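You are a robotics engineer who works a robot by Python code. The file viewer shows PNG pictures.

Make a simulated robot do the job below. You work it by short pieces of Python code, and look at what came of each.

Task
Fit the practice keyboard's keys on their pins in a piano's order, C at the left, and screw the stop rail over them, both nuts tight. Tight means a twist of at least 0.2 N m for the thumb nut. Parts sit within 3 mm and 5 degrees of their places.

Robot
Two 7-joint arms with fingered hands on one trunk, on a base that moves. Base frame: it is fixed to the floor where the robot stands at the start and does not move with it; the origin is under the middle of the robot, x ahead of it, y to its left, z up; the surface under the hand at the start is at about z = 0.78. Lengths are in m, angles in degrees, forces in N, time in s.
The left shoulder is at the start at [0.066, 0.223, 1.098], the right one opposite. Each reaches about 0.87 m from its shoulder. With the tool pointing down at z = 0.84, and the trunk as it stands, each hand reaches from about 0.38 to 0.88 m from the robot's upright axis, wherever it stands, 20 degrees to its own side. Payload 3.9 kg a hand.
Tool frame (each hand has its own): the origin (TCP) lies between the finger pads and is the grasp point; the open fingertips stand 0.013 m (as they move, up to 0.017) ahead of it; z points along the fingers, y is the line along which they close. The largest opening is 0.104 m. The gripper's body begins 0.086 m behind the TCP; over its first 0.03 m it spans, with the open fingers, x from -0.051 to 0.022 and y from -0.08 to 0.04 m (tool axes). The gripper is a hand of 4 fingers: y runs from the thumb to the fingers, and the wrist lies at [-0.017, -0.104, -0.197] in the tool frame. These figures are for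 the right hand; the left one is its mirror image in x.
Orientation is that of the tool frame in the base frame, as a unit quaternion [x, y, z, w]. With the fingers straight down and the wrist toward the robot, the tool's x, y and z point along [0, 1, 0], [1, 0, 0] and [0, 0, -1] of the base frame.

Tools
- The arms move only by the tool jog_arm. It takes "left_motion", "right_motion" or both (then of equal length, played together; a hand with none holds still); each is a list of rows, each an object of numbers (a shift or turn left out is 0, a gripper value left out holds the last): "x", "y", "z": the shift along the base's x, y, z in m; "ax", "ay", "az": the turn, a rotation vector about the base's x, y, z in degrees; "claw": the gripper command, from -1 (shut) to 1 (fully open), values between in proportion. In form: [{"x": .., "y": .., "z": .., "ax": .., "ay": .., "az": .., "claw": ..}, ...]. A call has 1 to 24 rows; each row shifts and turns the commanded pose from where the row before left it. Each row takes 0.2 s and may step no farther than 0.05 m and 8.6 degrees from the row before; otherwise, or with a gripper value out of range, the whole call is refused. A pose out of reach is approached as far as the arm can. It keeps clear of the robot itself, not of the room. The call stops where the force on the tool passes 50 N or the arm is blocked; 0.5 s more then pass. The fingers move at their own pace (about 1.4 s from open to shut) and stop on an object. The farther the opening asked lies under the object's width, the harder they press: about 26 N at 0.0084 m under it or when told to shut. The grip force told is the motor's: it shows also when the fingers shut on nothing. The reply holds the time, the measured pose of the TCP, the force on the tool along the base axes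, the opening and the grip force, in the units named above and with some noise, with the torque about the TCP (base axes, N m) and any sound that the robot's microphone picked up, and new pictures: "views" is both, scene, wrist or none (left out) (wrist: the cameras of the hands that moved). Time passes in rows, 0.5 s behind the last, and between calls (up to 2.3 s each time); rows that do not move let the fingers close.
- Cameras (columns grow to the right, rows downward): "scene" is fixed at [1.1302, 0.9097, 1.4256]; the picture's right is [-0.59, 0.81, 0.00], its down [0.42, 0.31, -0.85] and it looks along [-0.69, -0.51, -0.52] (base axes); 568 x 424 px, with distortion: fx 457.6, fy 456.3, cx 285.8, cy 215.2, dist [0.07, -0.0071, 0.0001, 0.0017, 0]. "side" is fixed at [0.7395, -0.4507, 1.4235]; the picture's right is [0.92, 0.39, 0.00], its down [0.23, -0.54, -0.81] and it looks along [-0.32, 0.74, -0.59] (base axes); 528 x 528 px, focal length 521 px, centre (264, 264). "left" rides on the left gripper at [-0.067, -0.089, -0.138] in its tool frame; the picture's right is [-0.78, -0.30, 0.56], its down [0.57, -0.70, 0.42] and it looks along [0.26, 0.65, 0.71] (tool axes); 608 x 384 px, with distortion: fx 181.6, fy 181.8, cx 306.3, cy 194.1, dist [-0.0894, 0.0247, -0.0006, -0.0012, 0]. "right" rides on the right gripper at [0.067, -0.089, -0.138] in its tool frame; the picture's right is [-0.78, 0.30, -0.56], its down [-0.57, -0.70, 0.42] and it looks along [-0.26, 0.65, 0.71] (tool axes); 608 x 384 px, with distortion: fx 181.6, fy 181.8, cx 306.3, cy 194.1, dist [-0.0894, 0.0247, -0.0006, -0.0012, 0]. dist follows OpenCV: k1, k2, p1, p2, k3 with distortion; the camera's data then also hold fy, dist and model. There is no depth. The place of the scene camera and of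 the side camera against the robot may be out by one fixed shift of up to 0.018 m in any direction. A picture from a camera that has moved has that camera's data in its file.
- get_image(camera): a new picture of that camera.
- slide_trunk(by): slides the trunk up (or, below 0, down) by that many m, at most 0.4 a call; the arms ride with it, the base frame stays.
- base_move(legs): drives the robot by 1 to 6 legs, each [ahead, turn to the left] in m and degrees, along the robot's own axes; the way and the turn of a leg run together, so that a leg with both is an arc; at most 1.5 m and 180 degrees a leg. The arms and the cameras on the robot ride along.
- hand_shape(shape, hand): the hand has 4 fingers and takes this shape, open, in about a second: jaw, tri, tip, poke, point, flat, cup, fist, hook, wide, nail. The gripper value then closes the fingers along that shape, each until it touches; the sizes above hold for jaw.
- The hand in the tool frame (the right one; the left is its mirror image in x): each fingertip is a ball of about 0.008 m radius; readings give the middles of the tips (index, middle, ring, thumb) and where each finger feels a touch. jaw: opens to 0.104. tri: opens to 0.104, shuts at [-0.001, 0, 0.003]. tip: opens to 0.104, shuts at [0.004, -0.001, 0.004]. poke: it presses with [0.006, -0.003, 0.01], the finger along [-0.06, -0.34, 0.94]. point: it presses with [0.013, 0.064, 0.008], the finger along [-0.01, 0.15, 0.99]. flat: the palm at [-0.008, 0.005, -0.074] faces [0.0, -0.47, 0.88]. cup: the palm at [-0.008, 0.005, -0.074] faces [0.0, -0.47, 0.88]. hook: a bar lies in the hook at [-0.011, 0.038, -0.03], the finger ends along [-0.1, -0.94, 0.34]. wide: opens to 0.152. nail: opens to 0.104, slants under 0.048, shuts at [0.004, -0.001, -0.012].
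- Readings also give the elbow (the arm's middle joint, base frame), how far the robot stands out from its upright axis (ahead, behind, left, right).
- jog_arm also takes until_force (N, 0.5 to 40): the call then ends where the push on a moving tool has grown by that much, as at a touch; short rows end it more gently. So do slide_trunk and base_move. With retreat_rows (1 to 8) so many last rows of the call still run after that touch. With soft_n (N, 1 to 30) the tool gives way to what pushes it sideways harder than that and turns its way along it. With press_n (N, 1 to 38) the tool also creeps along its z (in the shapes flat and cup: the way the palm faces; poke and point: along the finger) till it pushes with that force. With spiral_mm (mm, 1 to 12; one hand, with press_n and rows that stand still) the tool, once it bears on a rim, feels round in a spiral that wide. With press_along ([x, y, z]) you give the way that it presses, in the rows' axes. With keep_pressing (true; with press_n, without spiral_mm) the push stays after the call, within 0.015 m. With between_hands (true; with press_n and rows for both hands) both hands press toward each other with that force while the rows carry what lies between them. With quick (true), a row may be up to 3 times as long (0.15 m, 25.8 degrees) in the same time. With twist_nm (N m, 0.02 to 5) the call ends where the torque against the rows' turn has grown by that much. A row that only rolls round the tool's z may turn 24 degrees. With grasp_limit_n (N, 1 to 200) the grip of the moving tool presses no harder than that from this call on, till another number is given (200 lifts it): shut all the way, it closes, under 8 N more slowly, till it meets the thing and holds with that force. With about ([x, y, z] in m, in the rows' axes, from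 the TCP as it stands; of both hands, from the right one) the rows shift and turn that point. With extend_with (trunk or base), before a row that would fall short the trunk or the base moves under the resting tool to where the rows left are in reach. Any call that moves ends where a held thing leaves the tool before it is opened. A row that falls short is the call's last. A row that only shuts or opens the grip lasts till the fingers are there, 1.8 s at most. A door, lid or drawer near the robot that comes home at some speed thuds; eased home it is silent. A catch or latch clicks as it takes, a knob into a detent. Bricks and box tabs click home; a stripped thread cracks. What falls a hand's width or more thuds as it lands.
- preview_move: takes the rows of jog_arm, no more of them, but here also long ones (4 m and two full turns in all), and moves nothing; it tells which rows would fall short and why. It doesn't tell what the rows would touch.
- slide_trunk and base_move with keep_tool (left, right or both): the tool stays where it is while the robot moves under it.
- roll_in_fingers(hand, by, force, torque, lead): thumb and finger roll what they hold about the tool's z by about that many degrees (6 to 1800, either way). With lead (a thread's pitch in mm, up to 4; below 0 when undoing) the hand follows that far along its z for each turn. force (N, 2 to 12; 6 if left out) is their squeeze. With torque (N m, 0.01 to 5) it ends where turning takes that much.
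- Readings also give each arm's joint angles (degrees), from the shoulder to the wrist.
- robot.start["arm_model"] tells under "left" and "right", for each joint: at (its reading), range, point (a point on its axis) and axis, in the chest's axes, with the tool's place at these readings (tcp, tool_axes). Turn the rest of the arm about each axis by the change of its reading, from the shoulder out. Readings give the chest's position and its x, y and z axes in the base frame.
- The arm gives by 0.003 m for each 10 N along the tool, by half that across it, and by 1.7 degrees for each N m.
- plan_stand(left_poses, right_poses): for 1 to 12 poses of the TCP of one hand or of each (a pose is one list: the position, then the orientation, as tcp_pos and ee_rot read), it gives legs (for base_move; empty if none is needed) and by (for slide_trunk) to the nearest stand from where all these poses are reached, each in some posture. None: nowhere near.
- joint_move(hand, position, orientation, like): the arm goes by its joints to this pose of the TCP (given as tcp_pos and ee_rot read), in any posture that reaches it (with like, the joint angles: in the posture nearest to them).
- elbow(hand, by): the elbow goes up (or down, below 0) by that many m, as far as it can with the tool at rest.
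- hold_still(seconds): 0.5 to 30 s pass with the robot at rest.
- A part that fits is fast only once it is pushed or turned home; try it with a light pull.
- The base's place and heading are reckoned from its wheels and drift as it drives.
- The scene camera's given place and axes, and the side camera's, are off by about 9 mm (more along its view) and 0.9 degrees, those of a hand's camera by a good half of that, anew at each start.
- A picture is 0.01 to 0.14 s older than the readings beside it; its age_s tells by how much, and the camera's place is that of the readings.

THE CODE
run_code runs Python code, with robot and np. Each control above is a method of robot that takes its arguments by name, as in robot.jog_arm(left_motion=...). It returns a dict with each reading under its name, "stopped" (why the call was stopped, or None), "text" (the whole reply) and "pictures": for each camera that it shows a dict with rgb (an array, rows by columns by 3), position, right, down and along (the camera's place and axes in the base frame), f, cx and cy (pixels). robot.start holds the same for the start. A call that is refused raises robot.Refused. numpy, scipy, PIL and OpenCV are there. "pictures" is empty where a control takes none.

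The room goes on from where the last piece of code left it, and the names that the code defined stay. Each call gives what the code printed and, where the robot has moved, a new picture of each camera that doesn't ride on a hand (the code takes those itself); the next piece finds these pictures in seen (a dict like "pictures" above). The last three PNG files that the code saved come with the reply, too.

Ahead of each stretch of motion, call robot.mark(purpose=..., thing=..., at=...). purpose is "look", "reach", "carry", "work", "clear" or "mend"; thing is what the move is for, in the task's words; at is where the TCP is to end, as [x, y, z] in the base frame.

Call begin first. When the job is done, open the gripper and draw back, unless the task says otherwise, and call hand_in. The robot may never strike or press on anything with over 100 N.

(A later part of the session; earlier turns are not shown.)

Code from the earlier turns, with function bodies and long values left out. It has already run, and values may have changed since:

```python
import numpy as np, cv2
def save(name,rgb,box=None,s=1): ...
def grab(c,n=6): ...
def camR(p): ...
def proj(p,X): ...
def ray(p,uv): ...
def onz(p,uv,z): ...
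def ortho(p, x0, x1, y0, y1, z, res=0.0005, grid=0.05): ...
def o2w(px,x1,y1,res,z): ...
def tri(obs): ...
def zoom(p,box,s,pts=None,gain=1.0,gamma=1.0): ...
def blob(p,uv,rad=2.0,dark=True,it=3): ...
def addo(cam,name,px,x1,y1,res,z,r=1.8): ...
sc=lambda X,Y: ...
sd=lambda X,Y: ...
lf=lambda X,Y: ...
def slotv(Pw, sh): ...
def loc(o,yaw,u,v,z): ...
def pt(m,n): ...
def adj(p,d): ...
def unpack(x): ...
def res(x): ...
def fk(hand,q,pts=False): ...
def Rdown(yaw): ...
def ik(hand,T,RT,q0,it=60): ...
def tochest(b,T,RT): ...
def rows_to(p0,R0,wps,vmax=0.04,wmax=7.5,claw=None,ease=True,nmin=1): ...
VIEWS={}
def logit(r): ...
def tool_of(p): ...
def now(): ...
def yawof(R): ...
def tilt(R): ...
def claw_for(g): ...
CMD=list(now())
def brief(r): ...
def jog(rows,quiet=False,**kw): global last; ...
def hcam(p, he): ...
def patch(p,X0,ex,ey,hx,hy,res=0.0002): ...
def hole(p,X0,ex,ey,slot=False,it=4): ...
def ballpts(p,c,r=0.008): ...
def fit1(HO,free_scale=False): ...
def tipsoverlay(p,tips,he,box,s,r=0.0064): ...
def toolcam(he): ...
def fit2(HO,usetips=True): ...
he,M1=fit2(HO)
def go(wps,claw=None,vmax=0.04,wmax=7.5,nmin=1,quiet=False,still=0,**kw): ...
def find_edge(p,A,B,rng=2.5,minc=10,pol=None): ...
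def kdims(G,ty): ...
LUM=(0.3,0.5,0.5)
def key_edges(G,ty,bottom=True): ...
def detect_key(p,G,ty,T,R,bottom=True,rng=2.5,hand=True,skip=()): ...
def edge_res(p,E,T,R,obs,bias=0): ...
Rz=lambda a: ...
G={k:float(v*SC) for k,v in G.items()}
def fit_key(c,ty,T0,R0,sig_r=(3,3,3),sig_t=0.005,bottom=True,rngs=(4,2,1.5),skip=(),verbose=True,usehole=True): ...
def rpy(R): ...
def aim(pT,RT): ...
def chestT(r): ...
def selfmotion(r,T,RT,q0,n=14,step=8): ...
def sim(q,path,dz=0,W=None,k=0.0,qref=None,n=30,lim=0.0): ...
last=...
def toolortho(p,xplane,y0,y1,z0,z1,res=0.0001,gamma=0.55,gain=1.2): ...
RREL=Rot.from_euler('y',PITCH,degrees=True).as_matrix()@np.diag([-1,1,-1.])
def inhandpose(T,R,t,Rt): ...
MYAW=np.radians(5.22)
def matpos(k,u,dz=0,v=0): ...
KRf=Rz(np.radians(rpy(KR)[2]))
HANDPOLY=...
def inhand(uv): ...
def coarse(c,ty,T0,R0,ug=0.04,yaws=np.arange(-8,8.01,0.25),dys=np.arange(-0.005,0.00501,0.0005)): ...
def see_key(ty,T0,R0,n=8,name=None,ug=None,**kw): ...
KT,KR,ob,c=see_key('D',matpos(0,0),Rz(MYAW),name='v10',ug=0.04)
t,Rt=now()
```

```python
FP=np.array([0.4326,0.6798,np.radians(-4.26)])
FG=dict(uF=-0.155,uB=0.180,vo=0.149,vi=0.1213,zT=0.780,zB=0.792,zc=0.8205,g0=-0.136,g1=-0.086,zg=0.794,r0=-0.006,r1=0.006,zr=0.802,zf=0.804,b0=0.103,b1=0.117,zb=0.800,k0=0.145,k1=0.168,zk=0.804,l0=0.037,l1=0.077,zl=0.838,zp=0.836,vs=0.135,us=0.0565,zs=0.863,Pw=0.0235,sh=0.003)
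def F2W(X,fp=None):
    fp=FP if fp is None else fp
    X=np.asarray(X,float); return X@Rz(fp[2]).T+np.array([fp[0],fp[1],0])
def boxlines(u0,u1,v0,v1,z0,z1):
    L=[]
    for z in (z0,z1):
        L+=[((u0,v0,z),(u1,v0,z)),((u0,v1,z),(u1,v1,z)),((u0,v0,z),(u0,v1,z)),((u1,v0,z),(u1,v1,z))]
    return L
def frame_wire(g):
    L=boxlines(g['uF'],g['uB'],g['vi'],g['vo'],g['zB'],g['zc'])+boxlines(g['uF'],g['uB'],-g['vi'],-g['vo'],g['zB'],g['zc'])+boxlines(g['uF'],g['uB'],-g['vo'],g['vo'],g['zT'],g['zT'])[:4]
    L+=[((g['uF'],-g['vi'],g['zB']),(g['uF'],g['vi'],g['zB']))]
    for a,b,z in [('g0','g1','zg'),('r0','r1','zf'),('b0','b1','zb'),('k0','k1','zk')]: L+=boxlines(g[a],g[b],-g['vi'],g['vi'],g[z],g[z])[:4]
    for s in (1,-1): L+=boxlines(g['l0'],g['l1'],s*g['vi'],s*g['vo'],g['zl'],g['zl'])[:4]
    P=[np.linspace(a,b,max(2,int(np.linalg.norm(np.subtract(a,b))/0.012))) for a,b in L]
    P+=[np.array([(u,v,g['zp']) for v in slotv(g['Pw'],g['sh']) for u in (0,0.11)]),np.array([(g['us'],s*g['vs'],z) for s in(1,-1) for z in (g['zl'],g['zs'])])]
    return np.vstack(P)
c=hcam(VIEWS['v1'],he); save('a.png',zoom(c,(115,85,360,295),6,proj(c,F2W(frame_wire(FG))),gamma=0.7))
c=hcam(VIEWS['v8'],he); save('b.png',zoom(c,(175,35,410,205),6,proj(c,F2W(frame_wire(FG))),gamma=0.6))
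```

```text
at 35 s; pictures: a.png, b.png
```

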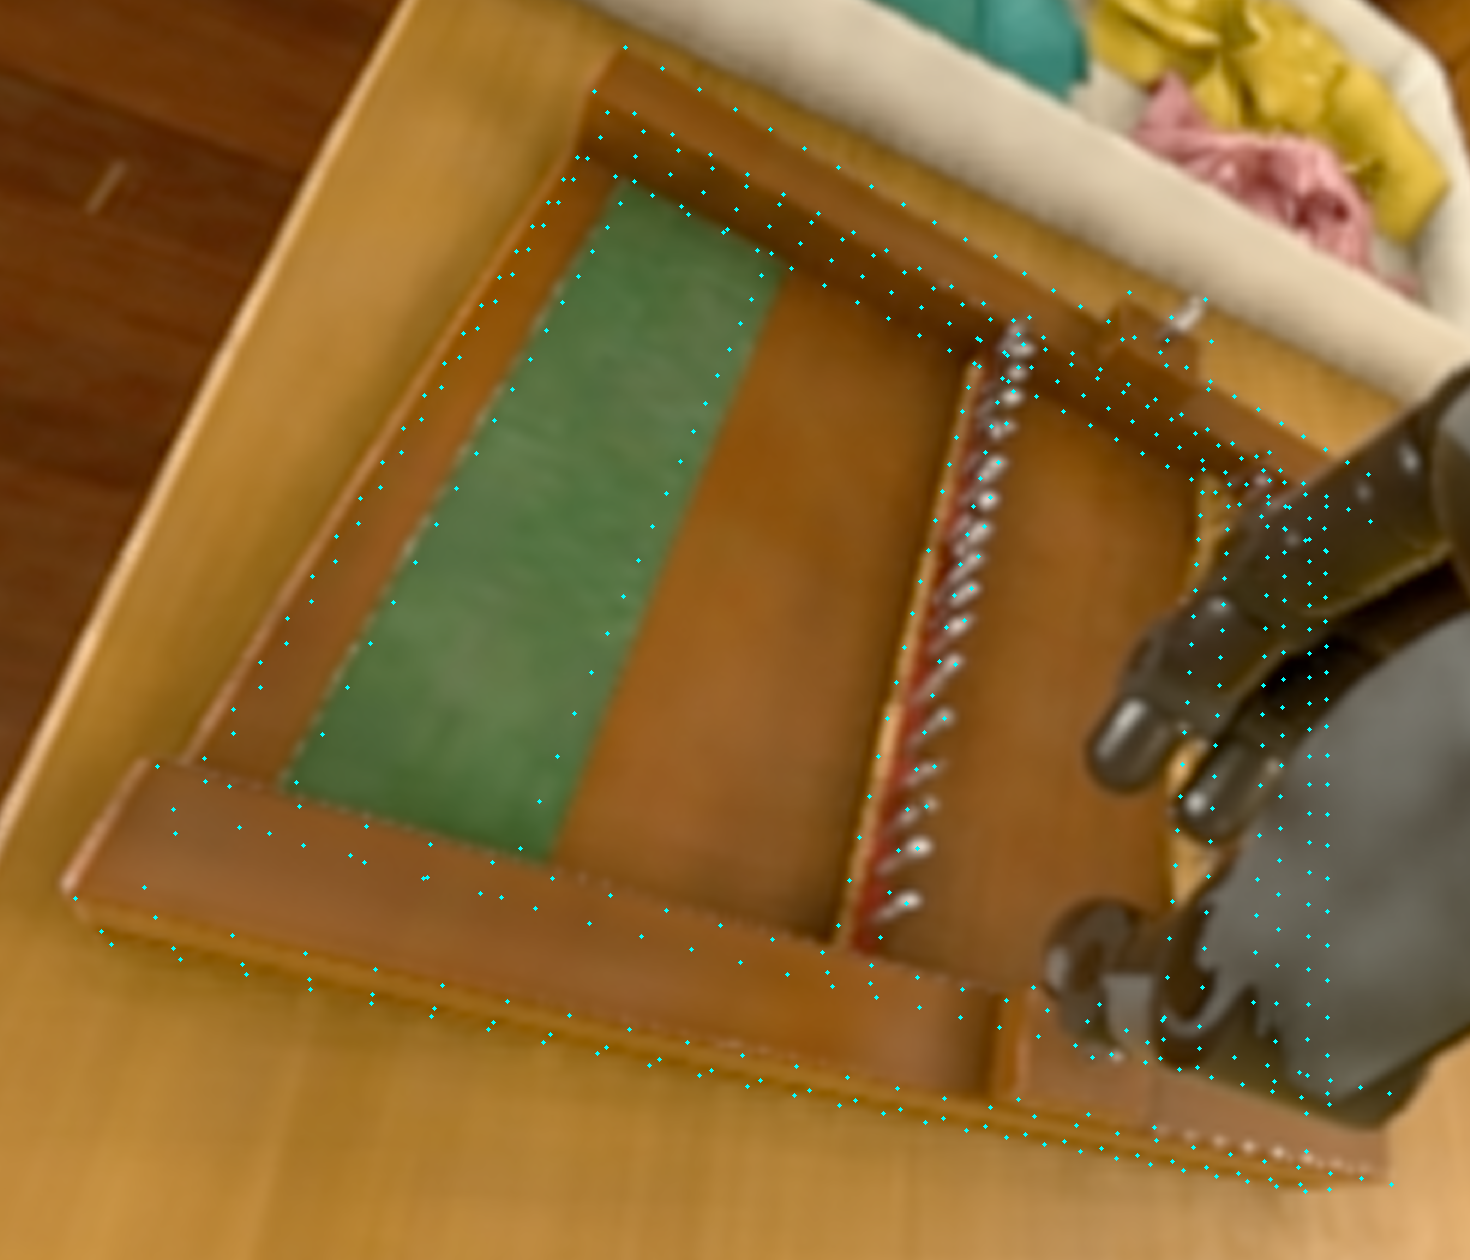

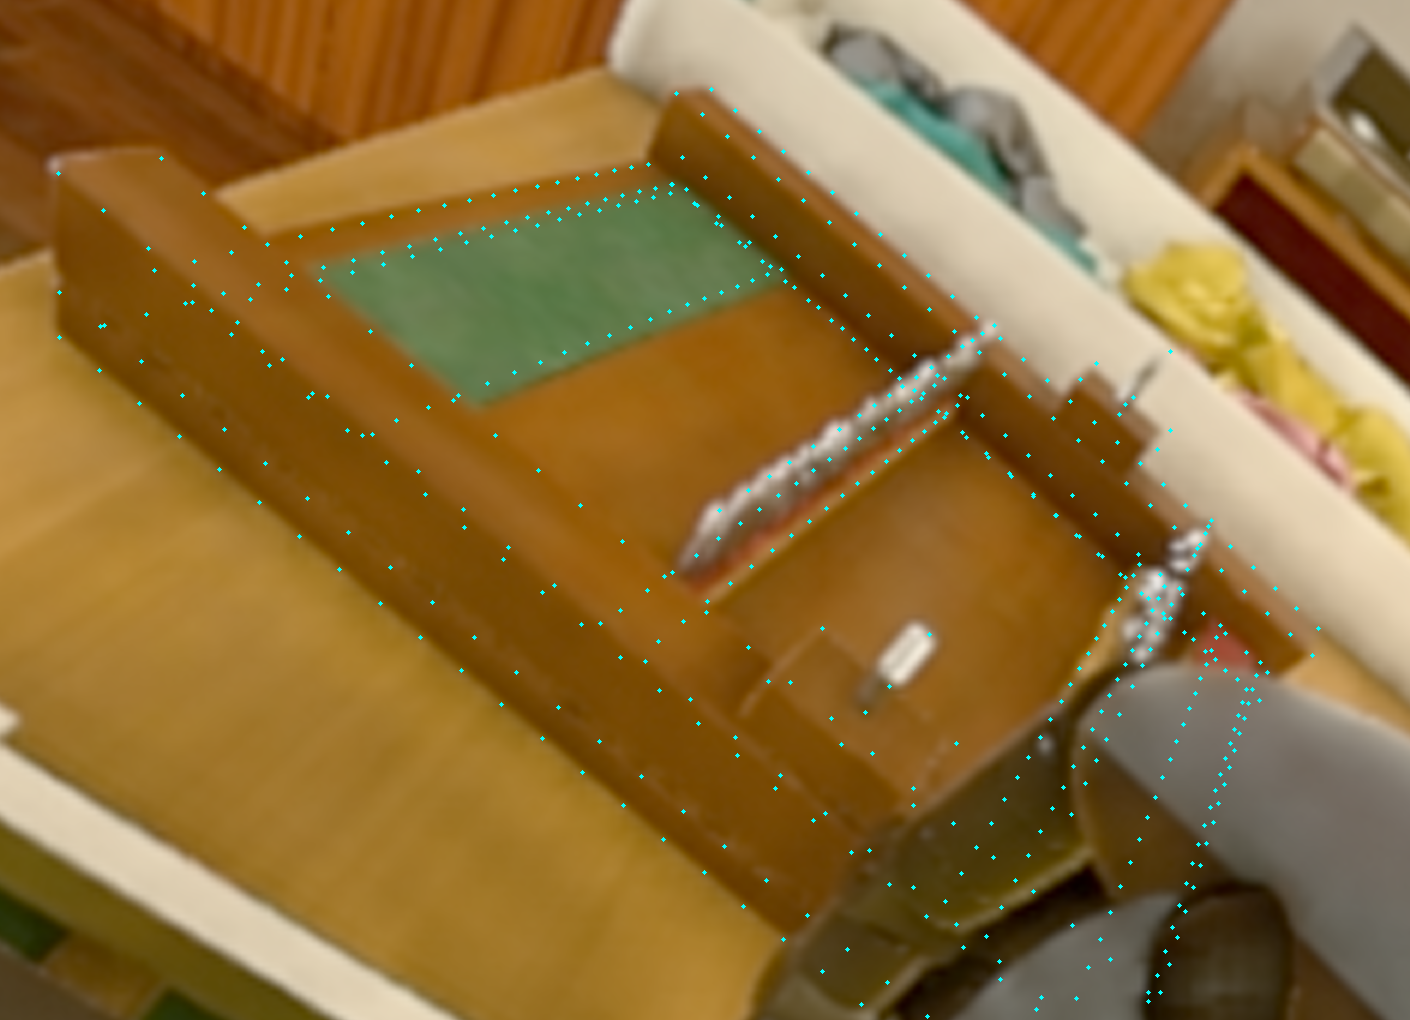

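```python
HELD={}
def hold(T,R):
    t,Rt=now(); HELD['a']=Rt.T@(T-t); HELD['R']=Rt.T@R
def heldpose():
    t,Rt=now(); return t+Rt@HELD['a'],Rt@HELD['R']
def hand_for(T,R):
    Rt=R@HELD['R'].T; return T-Rt@HELD['a'],Rt
def slotpose(i,dz,du=0,dv=0):
    """key pose over slot i with the key's bottom dz above the pin tips"""
    return F2W([du,slotv(FG['Pw'],FG['sh'])[i]+dv,FG['zp']+G['h']+dz]),Rz(FP[2])
hold(KT,KR)
robot.mark(purpose='carry',thing='key D to its pins (third from the left)',at=[float(v) for v in hand_for(*slotpose(2,-0.014))[0]])
p0=CMD[0].copy()
r=go([(p0+[0,0,0.012],CMD[1]),(p0+[0,0.004,0.05],CMD[1]),(p0+[-0.003,0.03,0.082],CMD[1])],vmax=0.018,still=2)
KT,KR,ob,c=see_key('D',*heldpose(),name='v11',ug=0.04); hold(KT,KR)
save('a.png',zoom(c,(40,60,440,340),3.6,[o[2] for o in ob]))
```

```text
t 36.8 tcp [0.507  0.4621 0.8958] yaw 95.04 tilt [-0.73  5.95] | cmd-meas [ 0.4  0.2 -1.3] F [0.6, -0.8, -0.1] T [-0.01, -0.02, -0.01] gap 0.0062 grip 14.7 stop None
   right_mean force: [0.21, 0.54, -0.17]
   right_fingertips: [[0.0072, 0.0102, 0.0035], [-0.0107, 0.0107, 0.0042], [-0.0302, 0.009, 0.0002], [-0.0005, -0.011, 0.0015]]
   right_touch: [[0.0075, 0.0056, 0.004], [-0.0112, 0.0044, 0.0044], [-0.0296, 0.0026, 0.0006], [0.0002, -0.0052, 0.0034]]
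   right_joint angles: [84.7, 86.9, -69.0, 105.4, 125.4, -63.1, -22.5]
   right joints allow a turn about the tool's z of: [210.0, -90.0]
  fit n 63 med 0.11 sd mm [0.21 0.1  0.12] deg [0.22 0.08 0.06] {'woodL': (6, -0.27), 'tailL': (9, 0.06), 'headL': (5, -0.15), 'woodR': (7, 0.15), 'tailR': (9, -0.56), 'headR': (5, 0.01), 'rear': (1, -0.01), 'front': (2, 0.06), 'plate': (1, -0.16), 'bot': (14, -0.01), 'both': (4, 0.13)} [array([0.09, 0.02])]
  key [0.4657 0.4629 0.8966] rpy [-1.63 -0.85  1.06] in hand [-41.13   4.4    0.82] [-1.43 -0.83 -3.98]
at 37 s; pictures: scene, side, a.png
```

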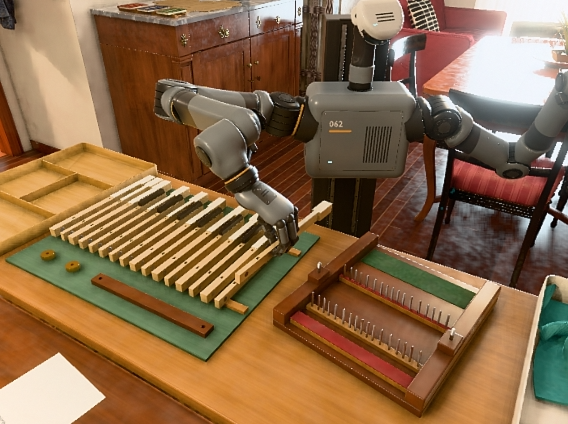

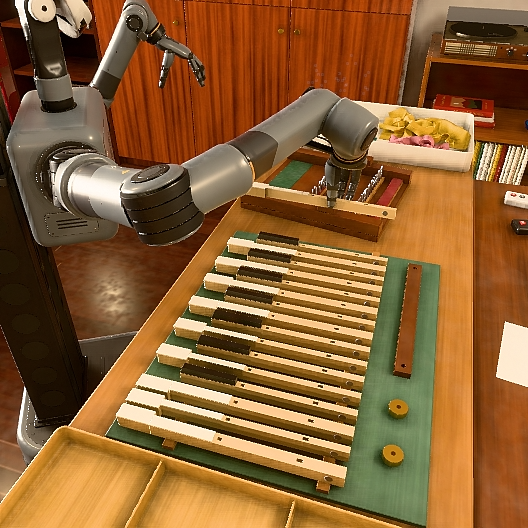

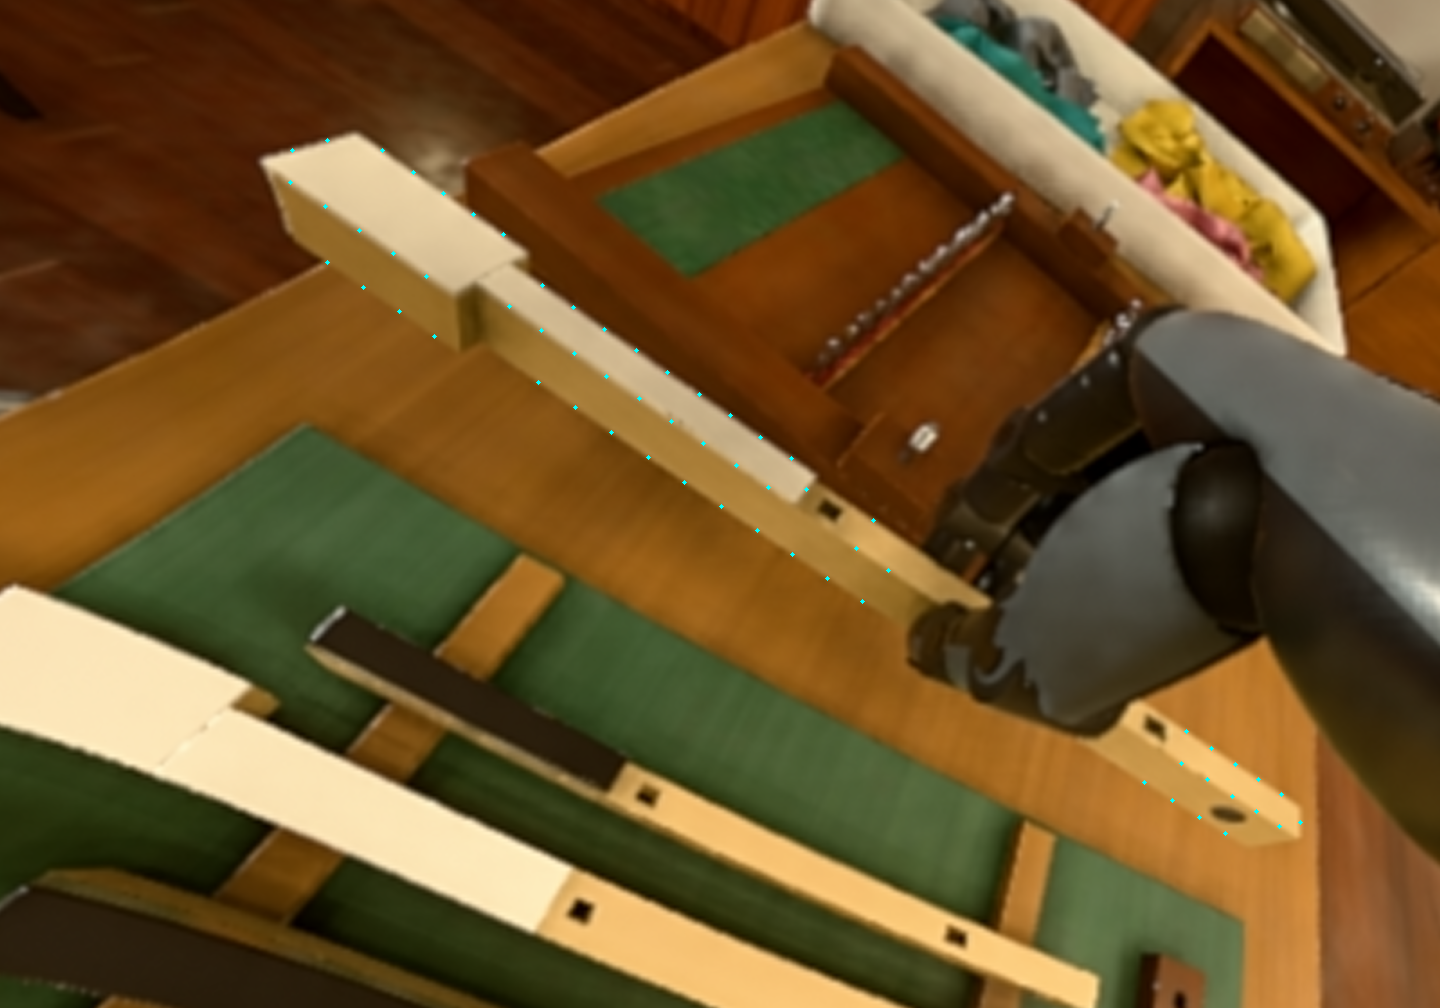

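```python
SK=('tailR','headR')
KT,KR,ob,c=see_key('D',KT,KR,skip=SK); hold(KT,KR)
r=go([hand_for(*slotpose(16,0.040)),hand_for(*slotpose(11,0.032))],vmax=0.035,still=2)
KT,KR,ob,c=see_key('D',*heldpose(),name='v12',n=12,skip=SK); hold(KT,KR)
save('a.png',zoom(c,(60,20,440,384),3.8,gamma=0.7))
r=go([hand_for(*slotpose(4,0.024)),hand_for(*slotpose(2,0.010))],vmax=0.025,still=2)
KT,KR,ob,c=see_key('D',*heldpose(),name='v13',n=12,skip=SK); hold(KT,KR)
save('b.png',zoom(c,(60,20,440,384),3.8,gamma=0.7))
SC13=grab('scene',6); SD13=grab('side',6)
save('c.png',zoom(SC13,(290,215,510,400),6.5))
```

```text
fit n 49 med 0.05 sd mm [0.26 0.1  0.12] deg [0.22 0.09 0.06] {'woodL': (6, -0.31), 'tailL': (9, -0.01), 'headL': (5, -0.2), 'woodR': (7, 0.07), 'rear': (1, -0.03), 'front': (2, 0.06), 'plate': (1, -0.16), 'bot': (14, 0.0), 'both': (4, 0.1)} [array([ 0.13, -0.05])]
  key [0.4657 0.463  0.8966] rpy [-1.98 -0.84  1.06] in hand [-41.12   4.5    0.8 ] [-1.77 -0.82 -3.99]
t 38.6 tcp [0.4703 0.6385 0.8851] yaw 89.47 tilt [1.9  6.79] | cmd-meas [ 0.5 -1.5  2. ] F [-0.5, 0.5, -0.1] T [0.04, -0.01, 0.02] gap 0.0062 grip 14.9 stop None
   right_mean force: [0.13, 0.03, -0.2]
   right_fingertips: [[0.0072, 0.0102, 0.0035], [-0.0107, 0.0107, 0.0042], [-0.0302, 0.009, 0.0002], [-0.0005, -0.011, 0.0015]]
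   right_touch: [[0.0079, 0.0051, 0.0035], [-0.0113, 0.0031, 0.0035], [-0.0305, 0.003, 0.0007], [0.0, -0.0043, 0.0027]]
   right_joint angles: [91.0, 60.3, -74.0, 93.6, 109.8, -54.3, -0.8]
   right joints allow a turn about the tool's z of: [160.0, -70.0]
  fit n 49 med 0.06 sd mm [0.12 0.09 0.11] deg [0.24 0.05 0.04] {'woodL': (6, -0.4), 'tailL': (9, 0.01), 'headL': (5, -0.08), 'woodR': (7, 0.08), 'rear': (1, -0.02), 'front': (2, 0.03), 'plate': (1, -0.0), 'bot': (14, -0.0), 'both': (4, 0.25)} [array([-0.01, -0.24])]
  key [0.4294 0.6433 0.8866] rpy [-0.16 -0.09 -4.53] in hand [-41.01   4.41   0.85] [-1.93 -1.02 -3.99]
t 40.3 tcp [0.4785 0.7593 0.8637] yaw 89.46 tilt [2.13 7.31] | cmd-meas [ 1.1 -2.   1.2] F [0.2, -0.9, -1.1] T [-0.01, 0.01, 0.01] gap 0.0042 grip 15.7 stop None
   right_mean force: [0.06, 0.16, -0.65]
   right_fingertips: [[0.0081, 0.0092, 0.0047], [-0.0107, 0.0107, 0.0042], [-0.029, 0.0104, 0.0017], [-0.0017, -0.0111, 0.0025]]
   right_touch: [[0.0075, 0.005, 0.0033], [-0.0121, 0.0039, 0.0047], [-0.0304, 0.0027, 0.0003], [-0.0013, -0.0054, 0.0035]]
   right_joint angles: [93.9, 32.6, -73.8, 59.0, 109.6, -56.9, -9.1]
   right joints allow a turn about the tool's z of: [100.0, -20.0]
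  fit n 49 med 0.04 sd mm [0.22 0.09 0.11] deg [0.23 0.08 0.06] {'woodL': (6, -0.29), 'tailL': (9, 0.02), 'headL': (5, -0.11), 'woodR': (7, 0.0), 'rear': (1, -0.01), 'front': (2, 0.02), 'plate': (1, -0.96), 'bot': (14, -0.02), 'both': (4, 0.14)} [array([ 0.04, -0.24])]
  key [0.4371 0.7628 0.865 ] rpy [-0.07  0.03 -3.1 ] in hand [-41.52   3.18   0.28] [-2.07 -1.39 -2.56]
at 40 s; pictures: scene, side, a.png, b.png, c.png
```

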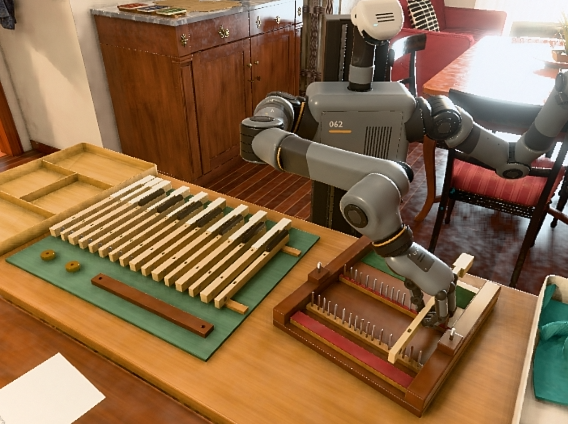

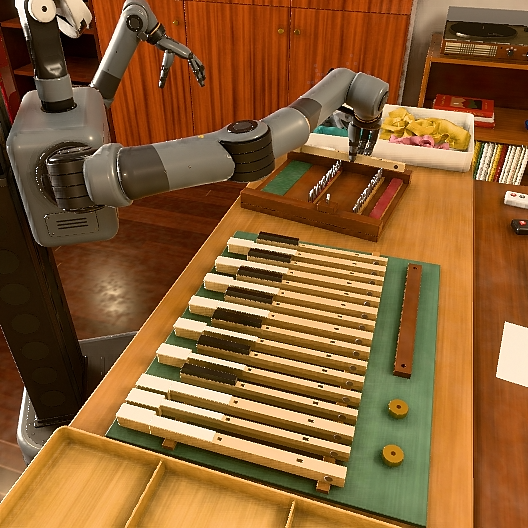

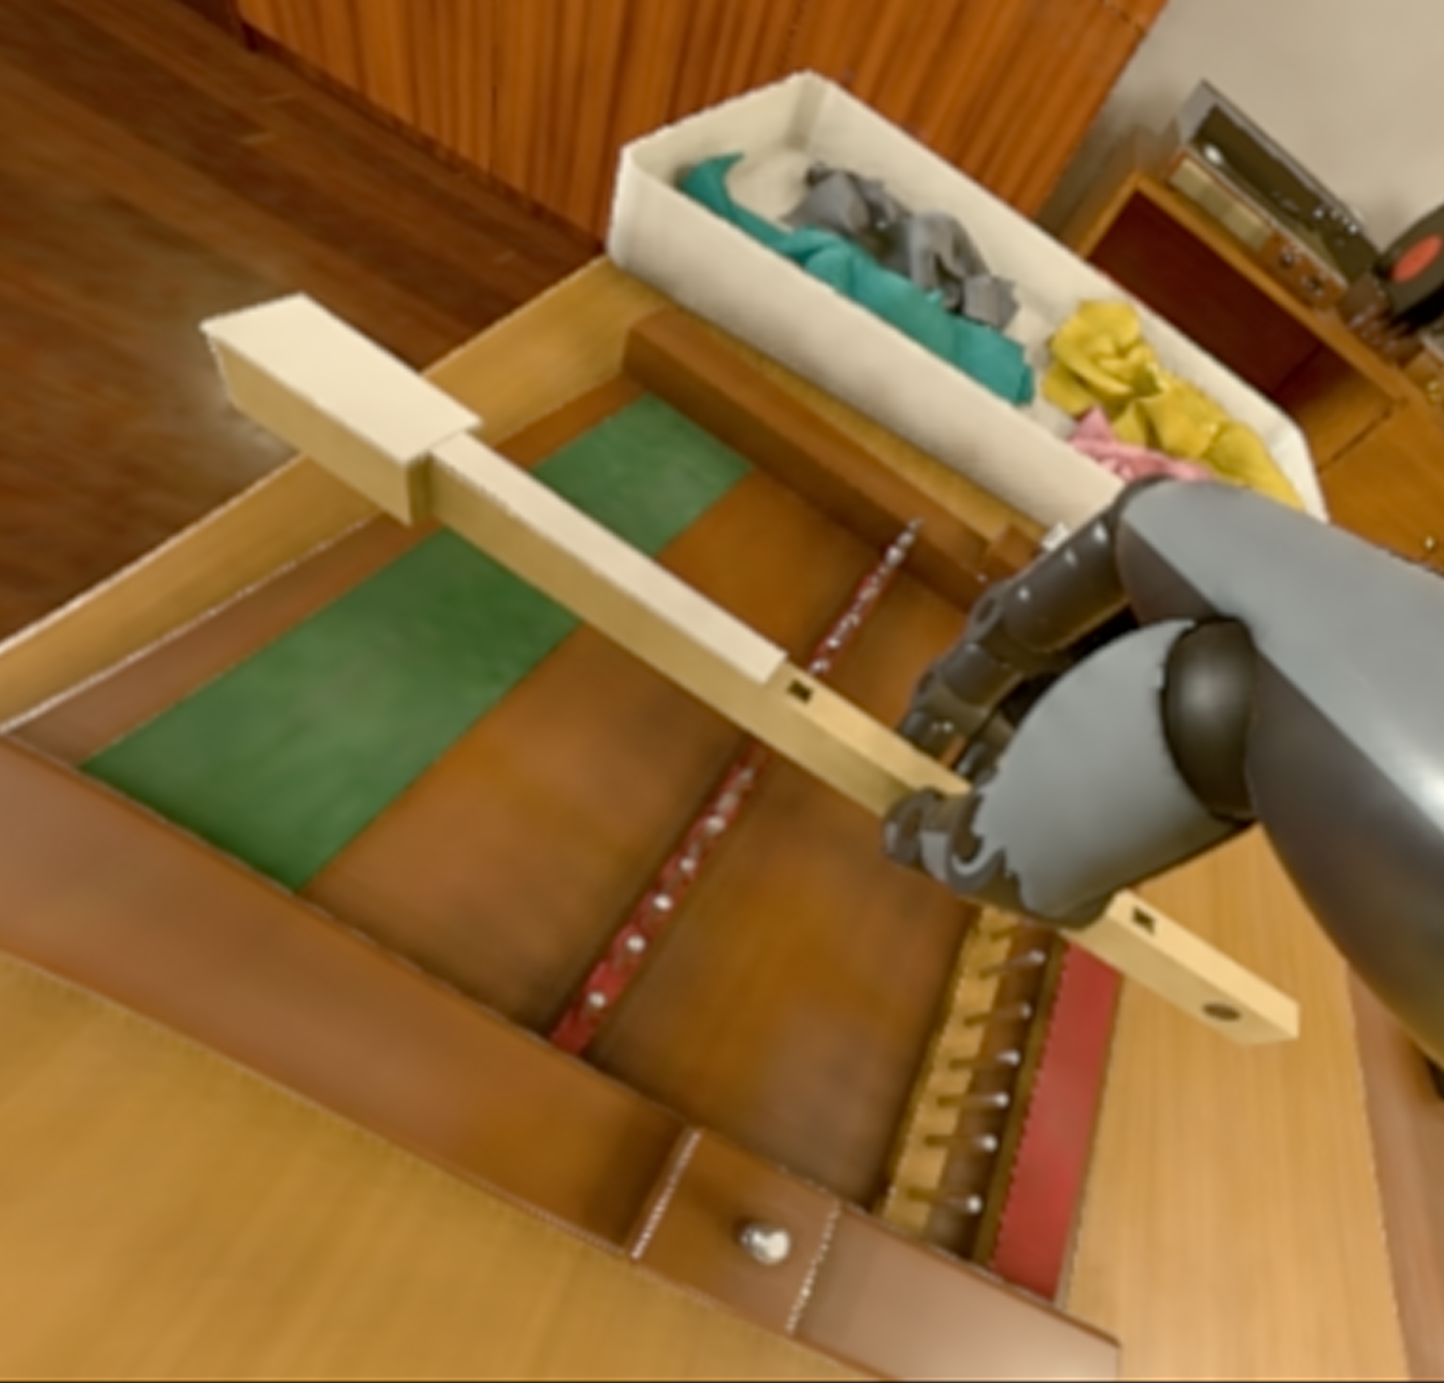

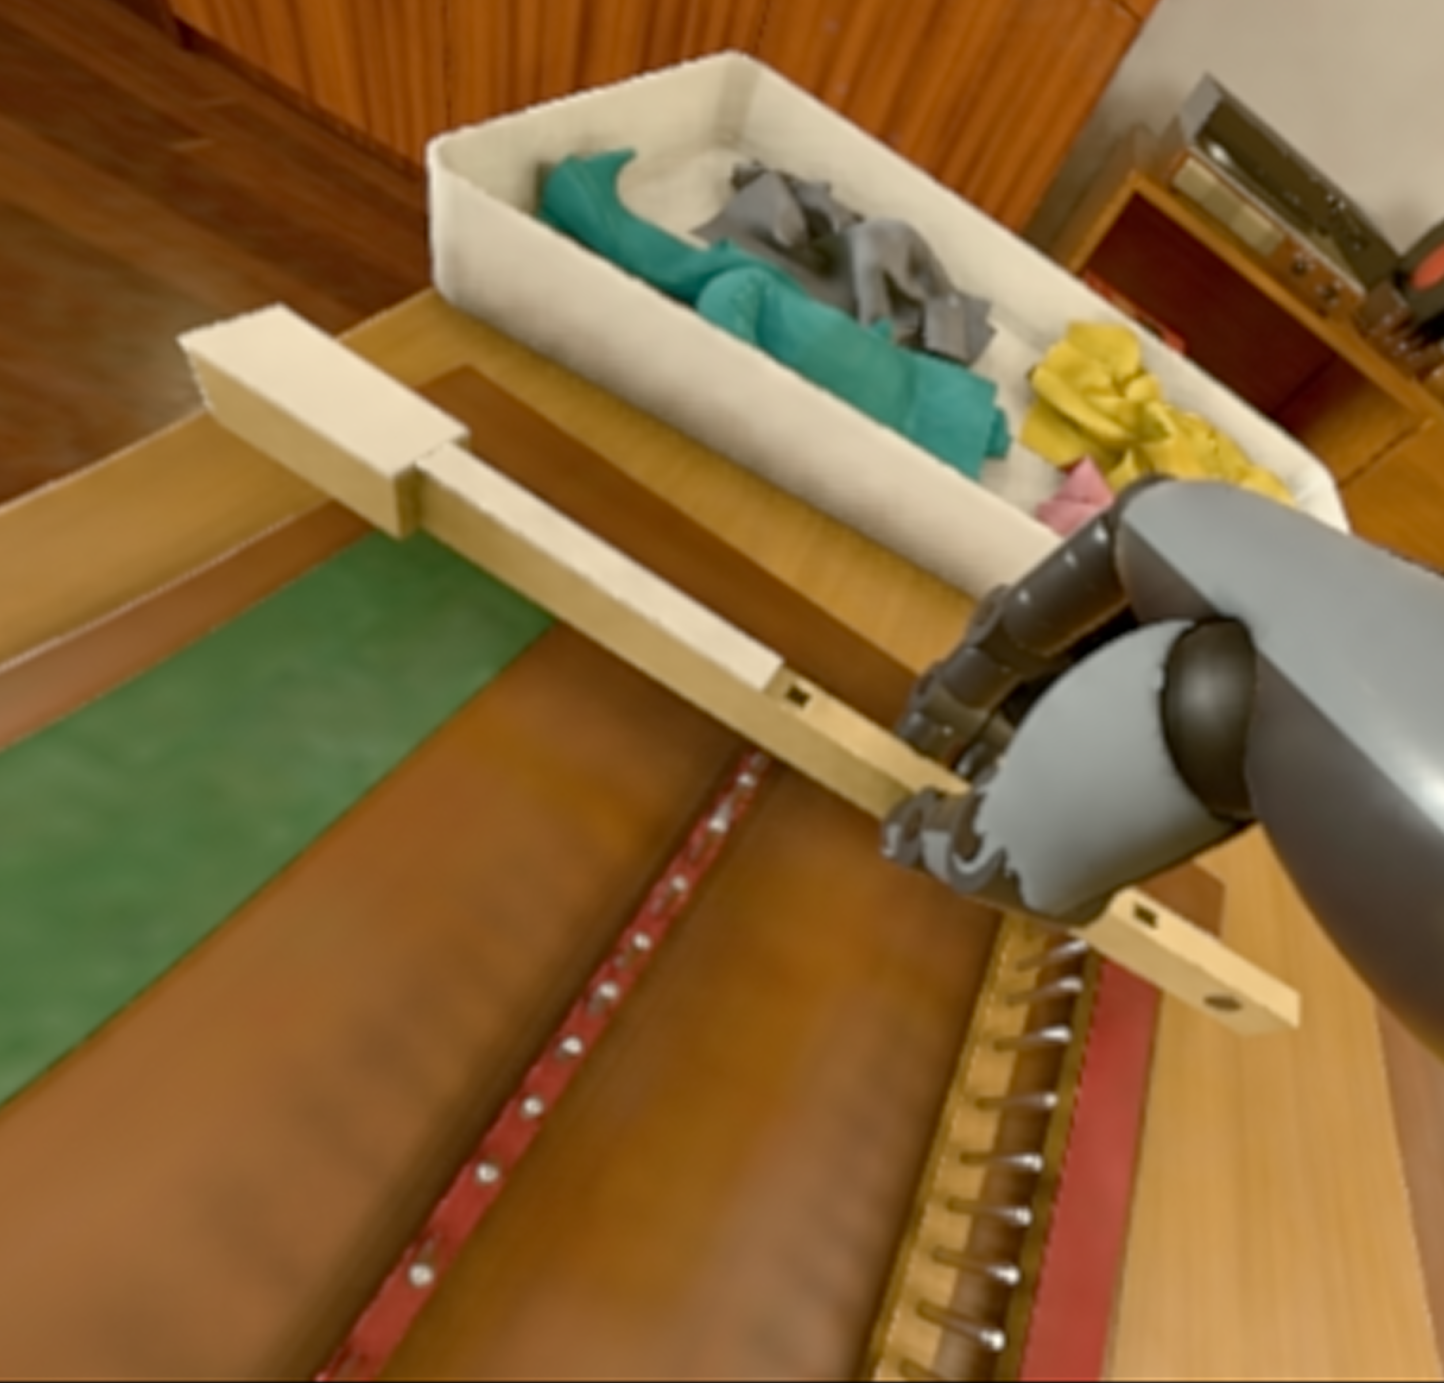

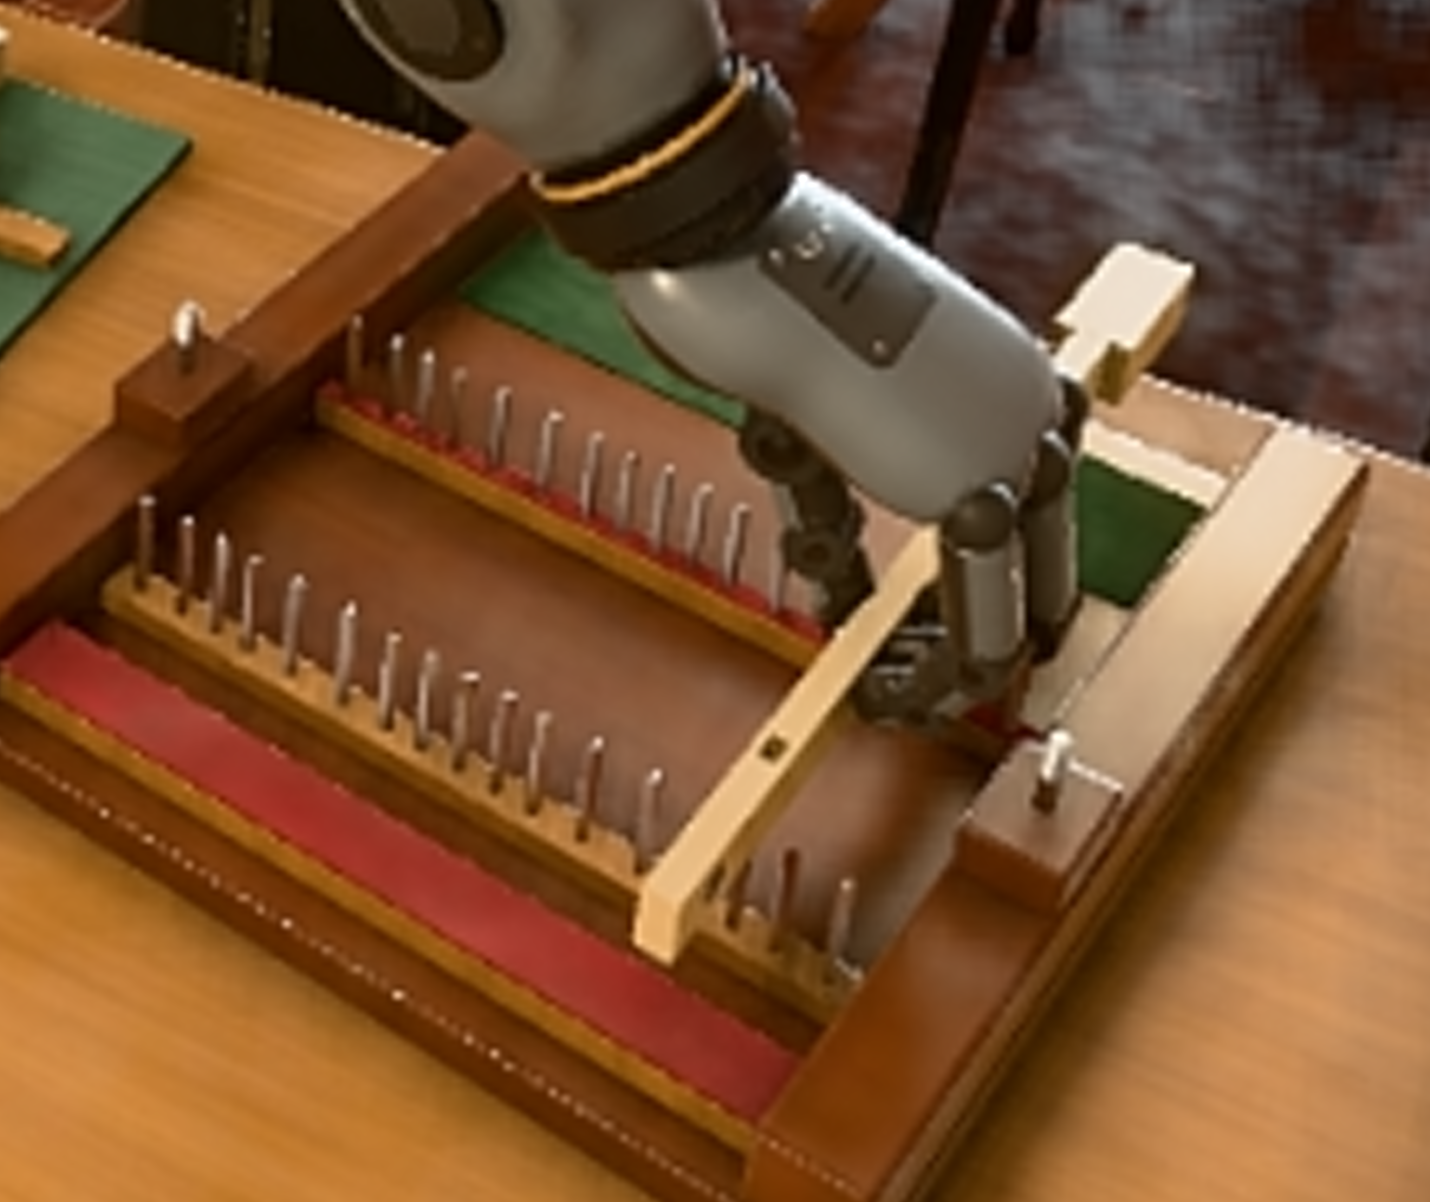

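```python
def tipblob(p,uv,rad,it=4):
    im=np.asarray(p['rgb'],np.float32)[...,2]; uv=np.array(uv,float)
    g=np.arange(-rad,rad+1e-6,0.25); gx,gy=np.meshgrid(g,g); m=(gx**2+gy**2)<=rad**2
    for i in range(it):
        pa=cv2.remap(im,(uv[0]+gx).astype(np.float32),(uv[1]+gy).astype(np.float32),cv2.INTER_CUBIC)
        hi=pa[m].max(); lo=np.percentile(pa[m],20)
        w=np.clip((pa-lo-0.3*(hi-lo))/(0.35*(hi-lo)+1e-6),0,1)*m
        uv=uv+np.array([(w*gx).sum(),(w*gy).sum()])/max(w.sum(),1e-6)
    return uv,hi-lo
def pinW(i,j,z=None,fp=None): return F2W([j*0.110,slotv(FG['Pw'],FG['sh'])[i],FG['zp']-0.0015 if z is None else z],fp)
ims=[]
for v,box in [('v12',(190,180,360,360)),('v13',(150,200,360,384))]:
    c=hcam(VIEWS[v],he); pts=[proj(c,pinW(i,j,z)) for i in range(17) for j in (0,1) for z in (None,0.803)]
    ims.append(zoom(c,box,7,pts,gamma=0.7))
save('a.png',ims[0]); save('b.png',ims[1])
```

```text
at 40 s; pictures: a.png, b.png
```

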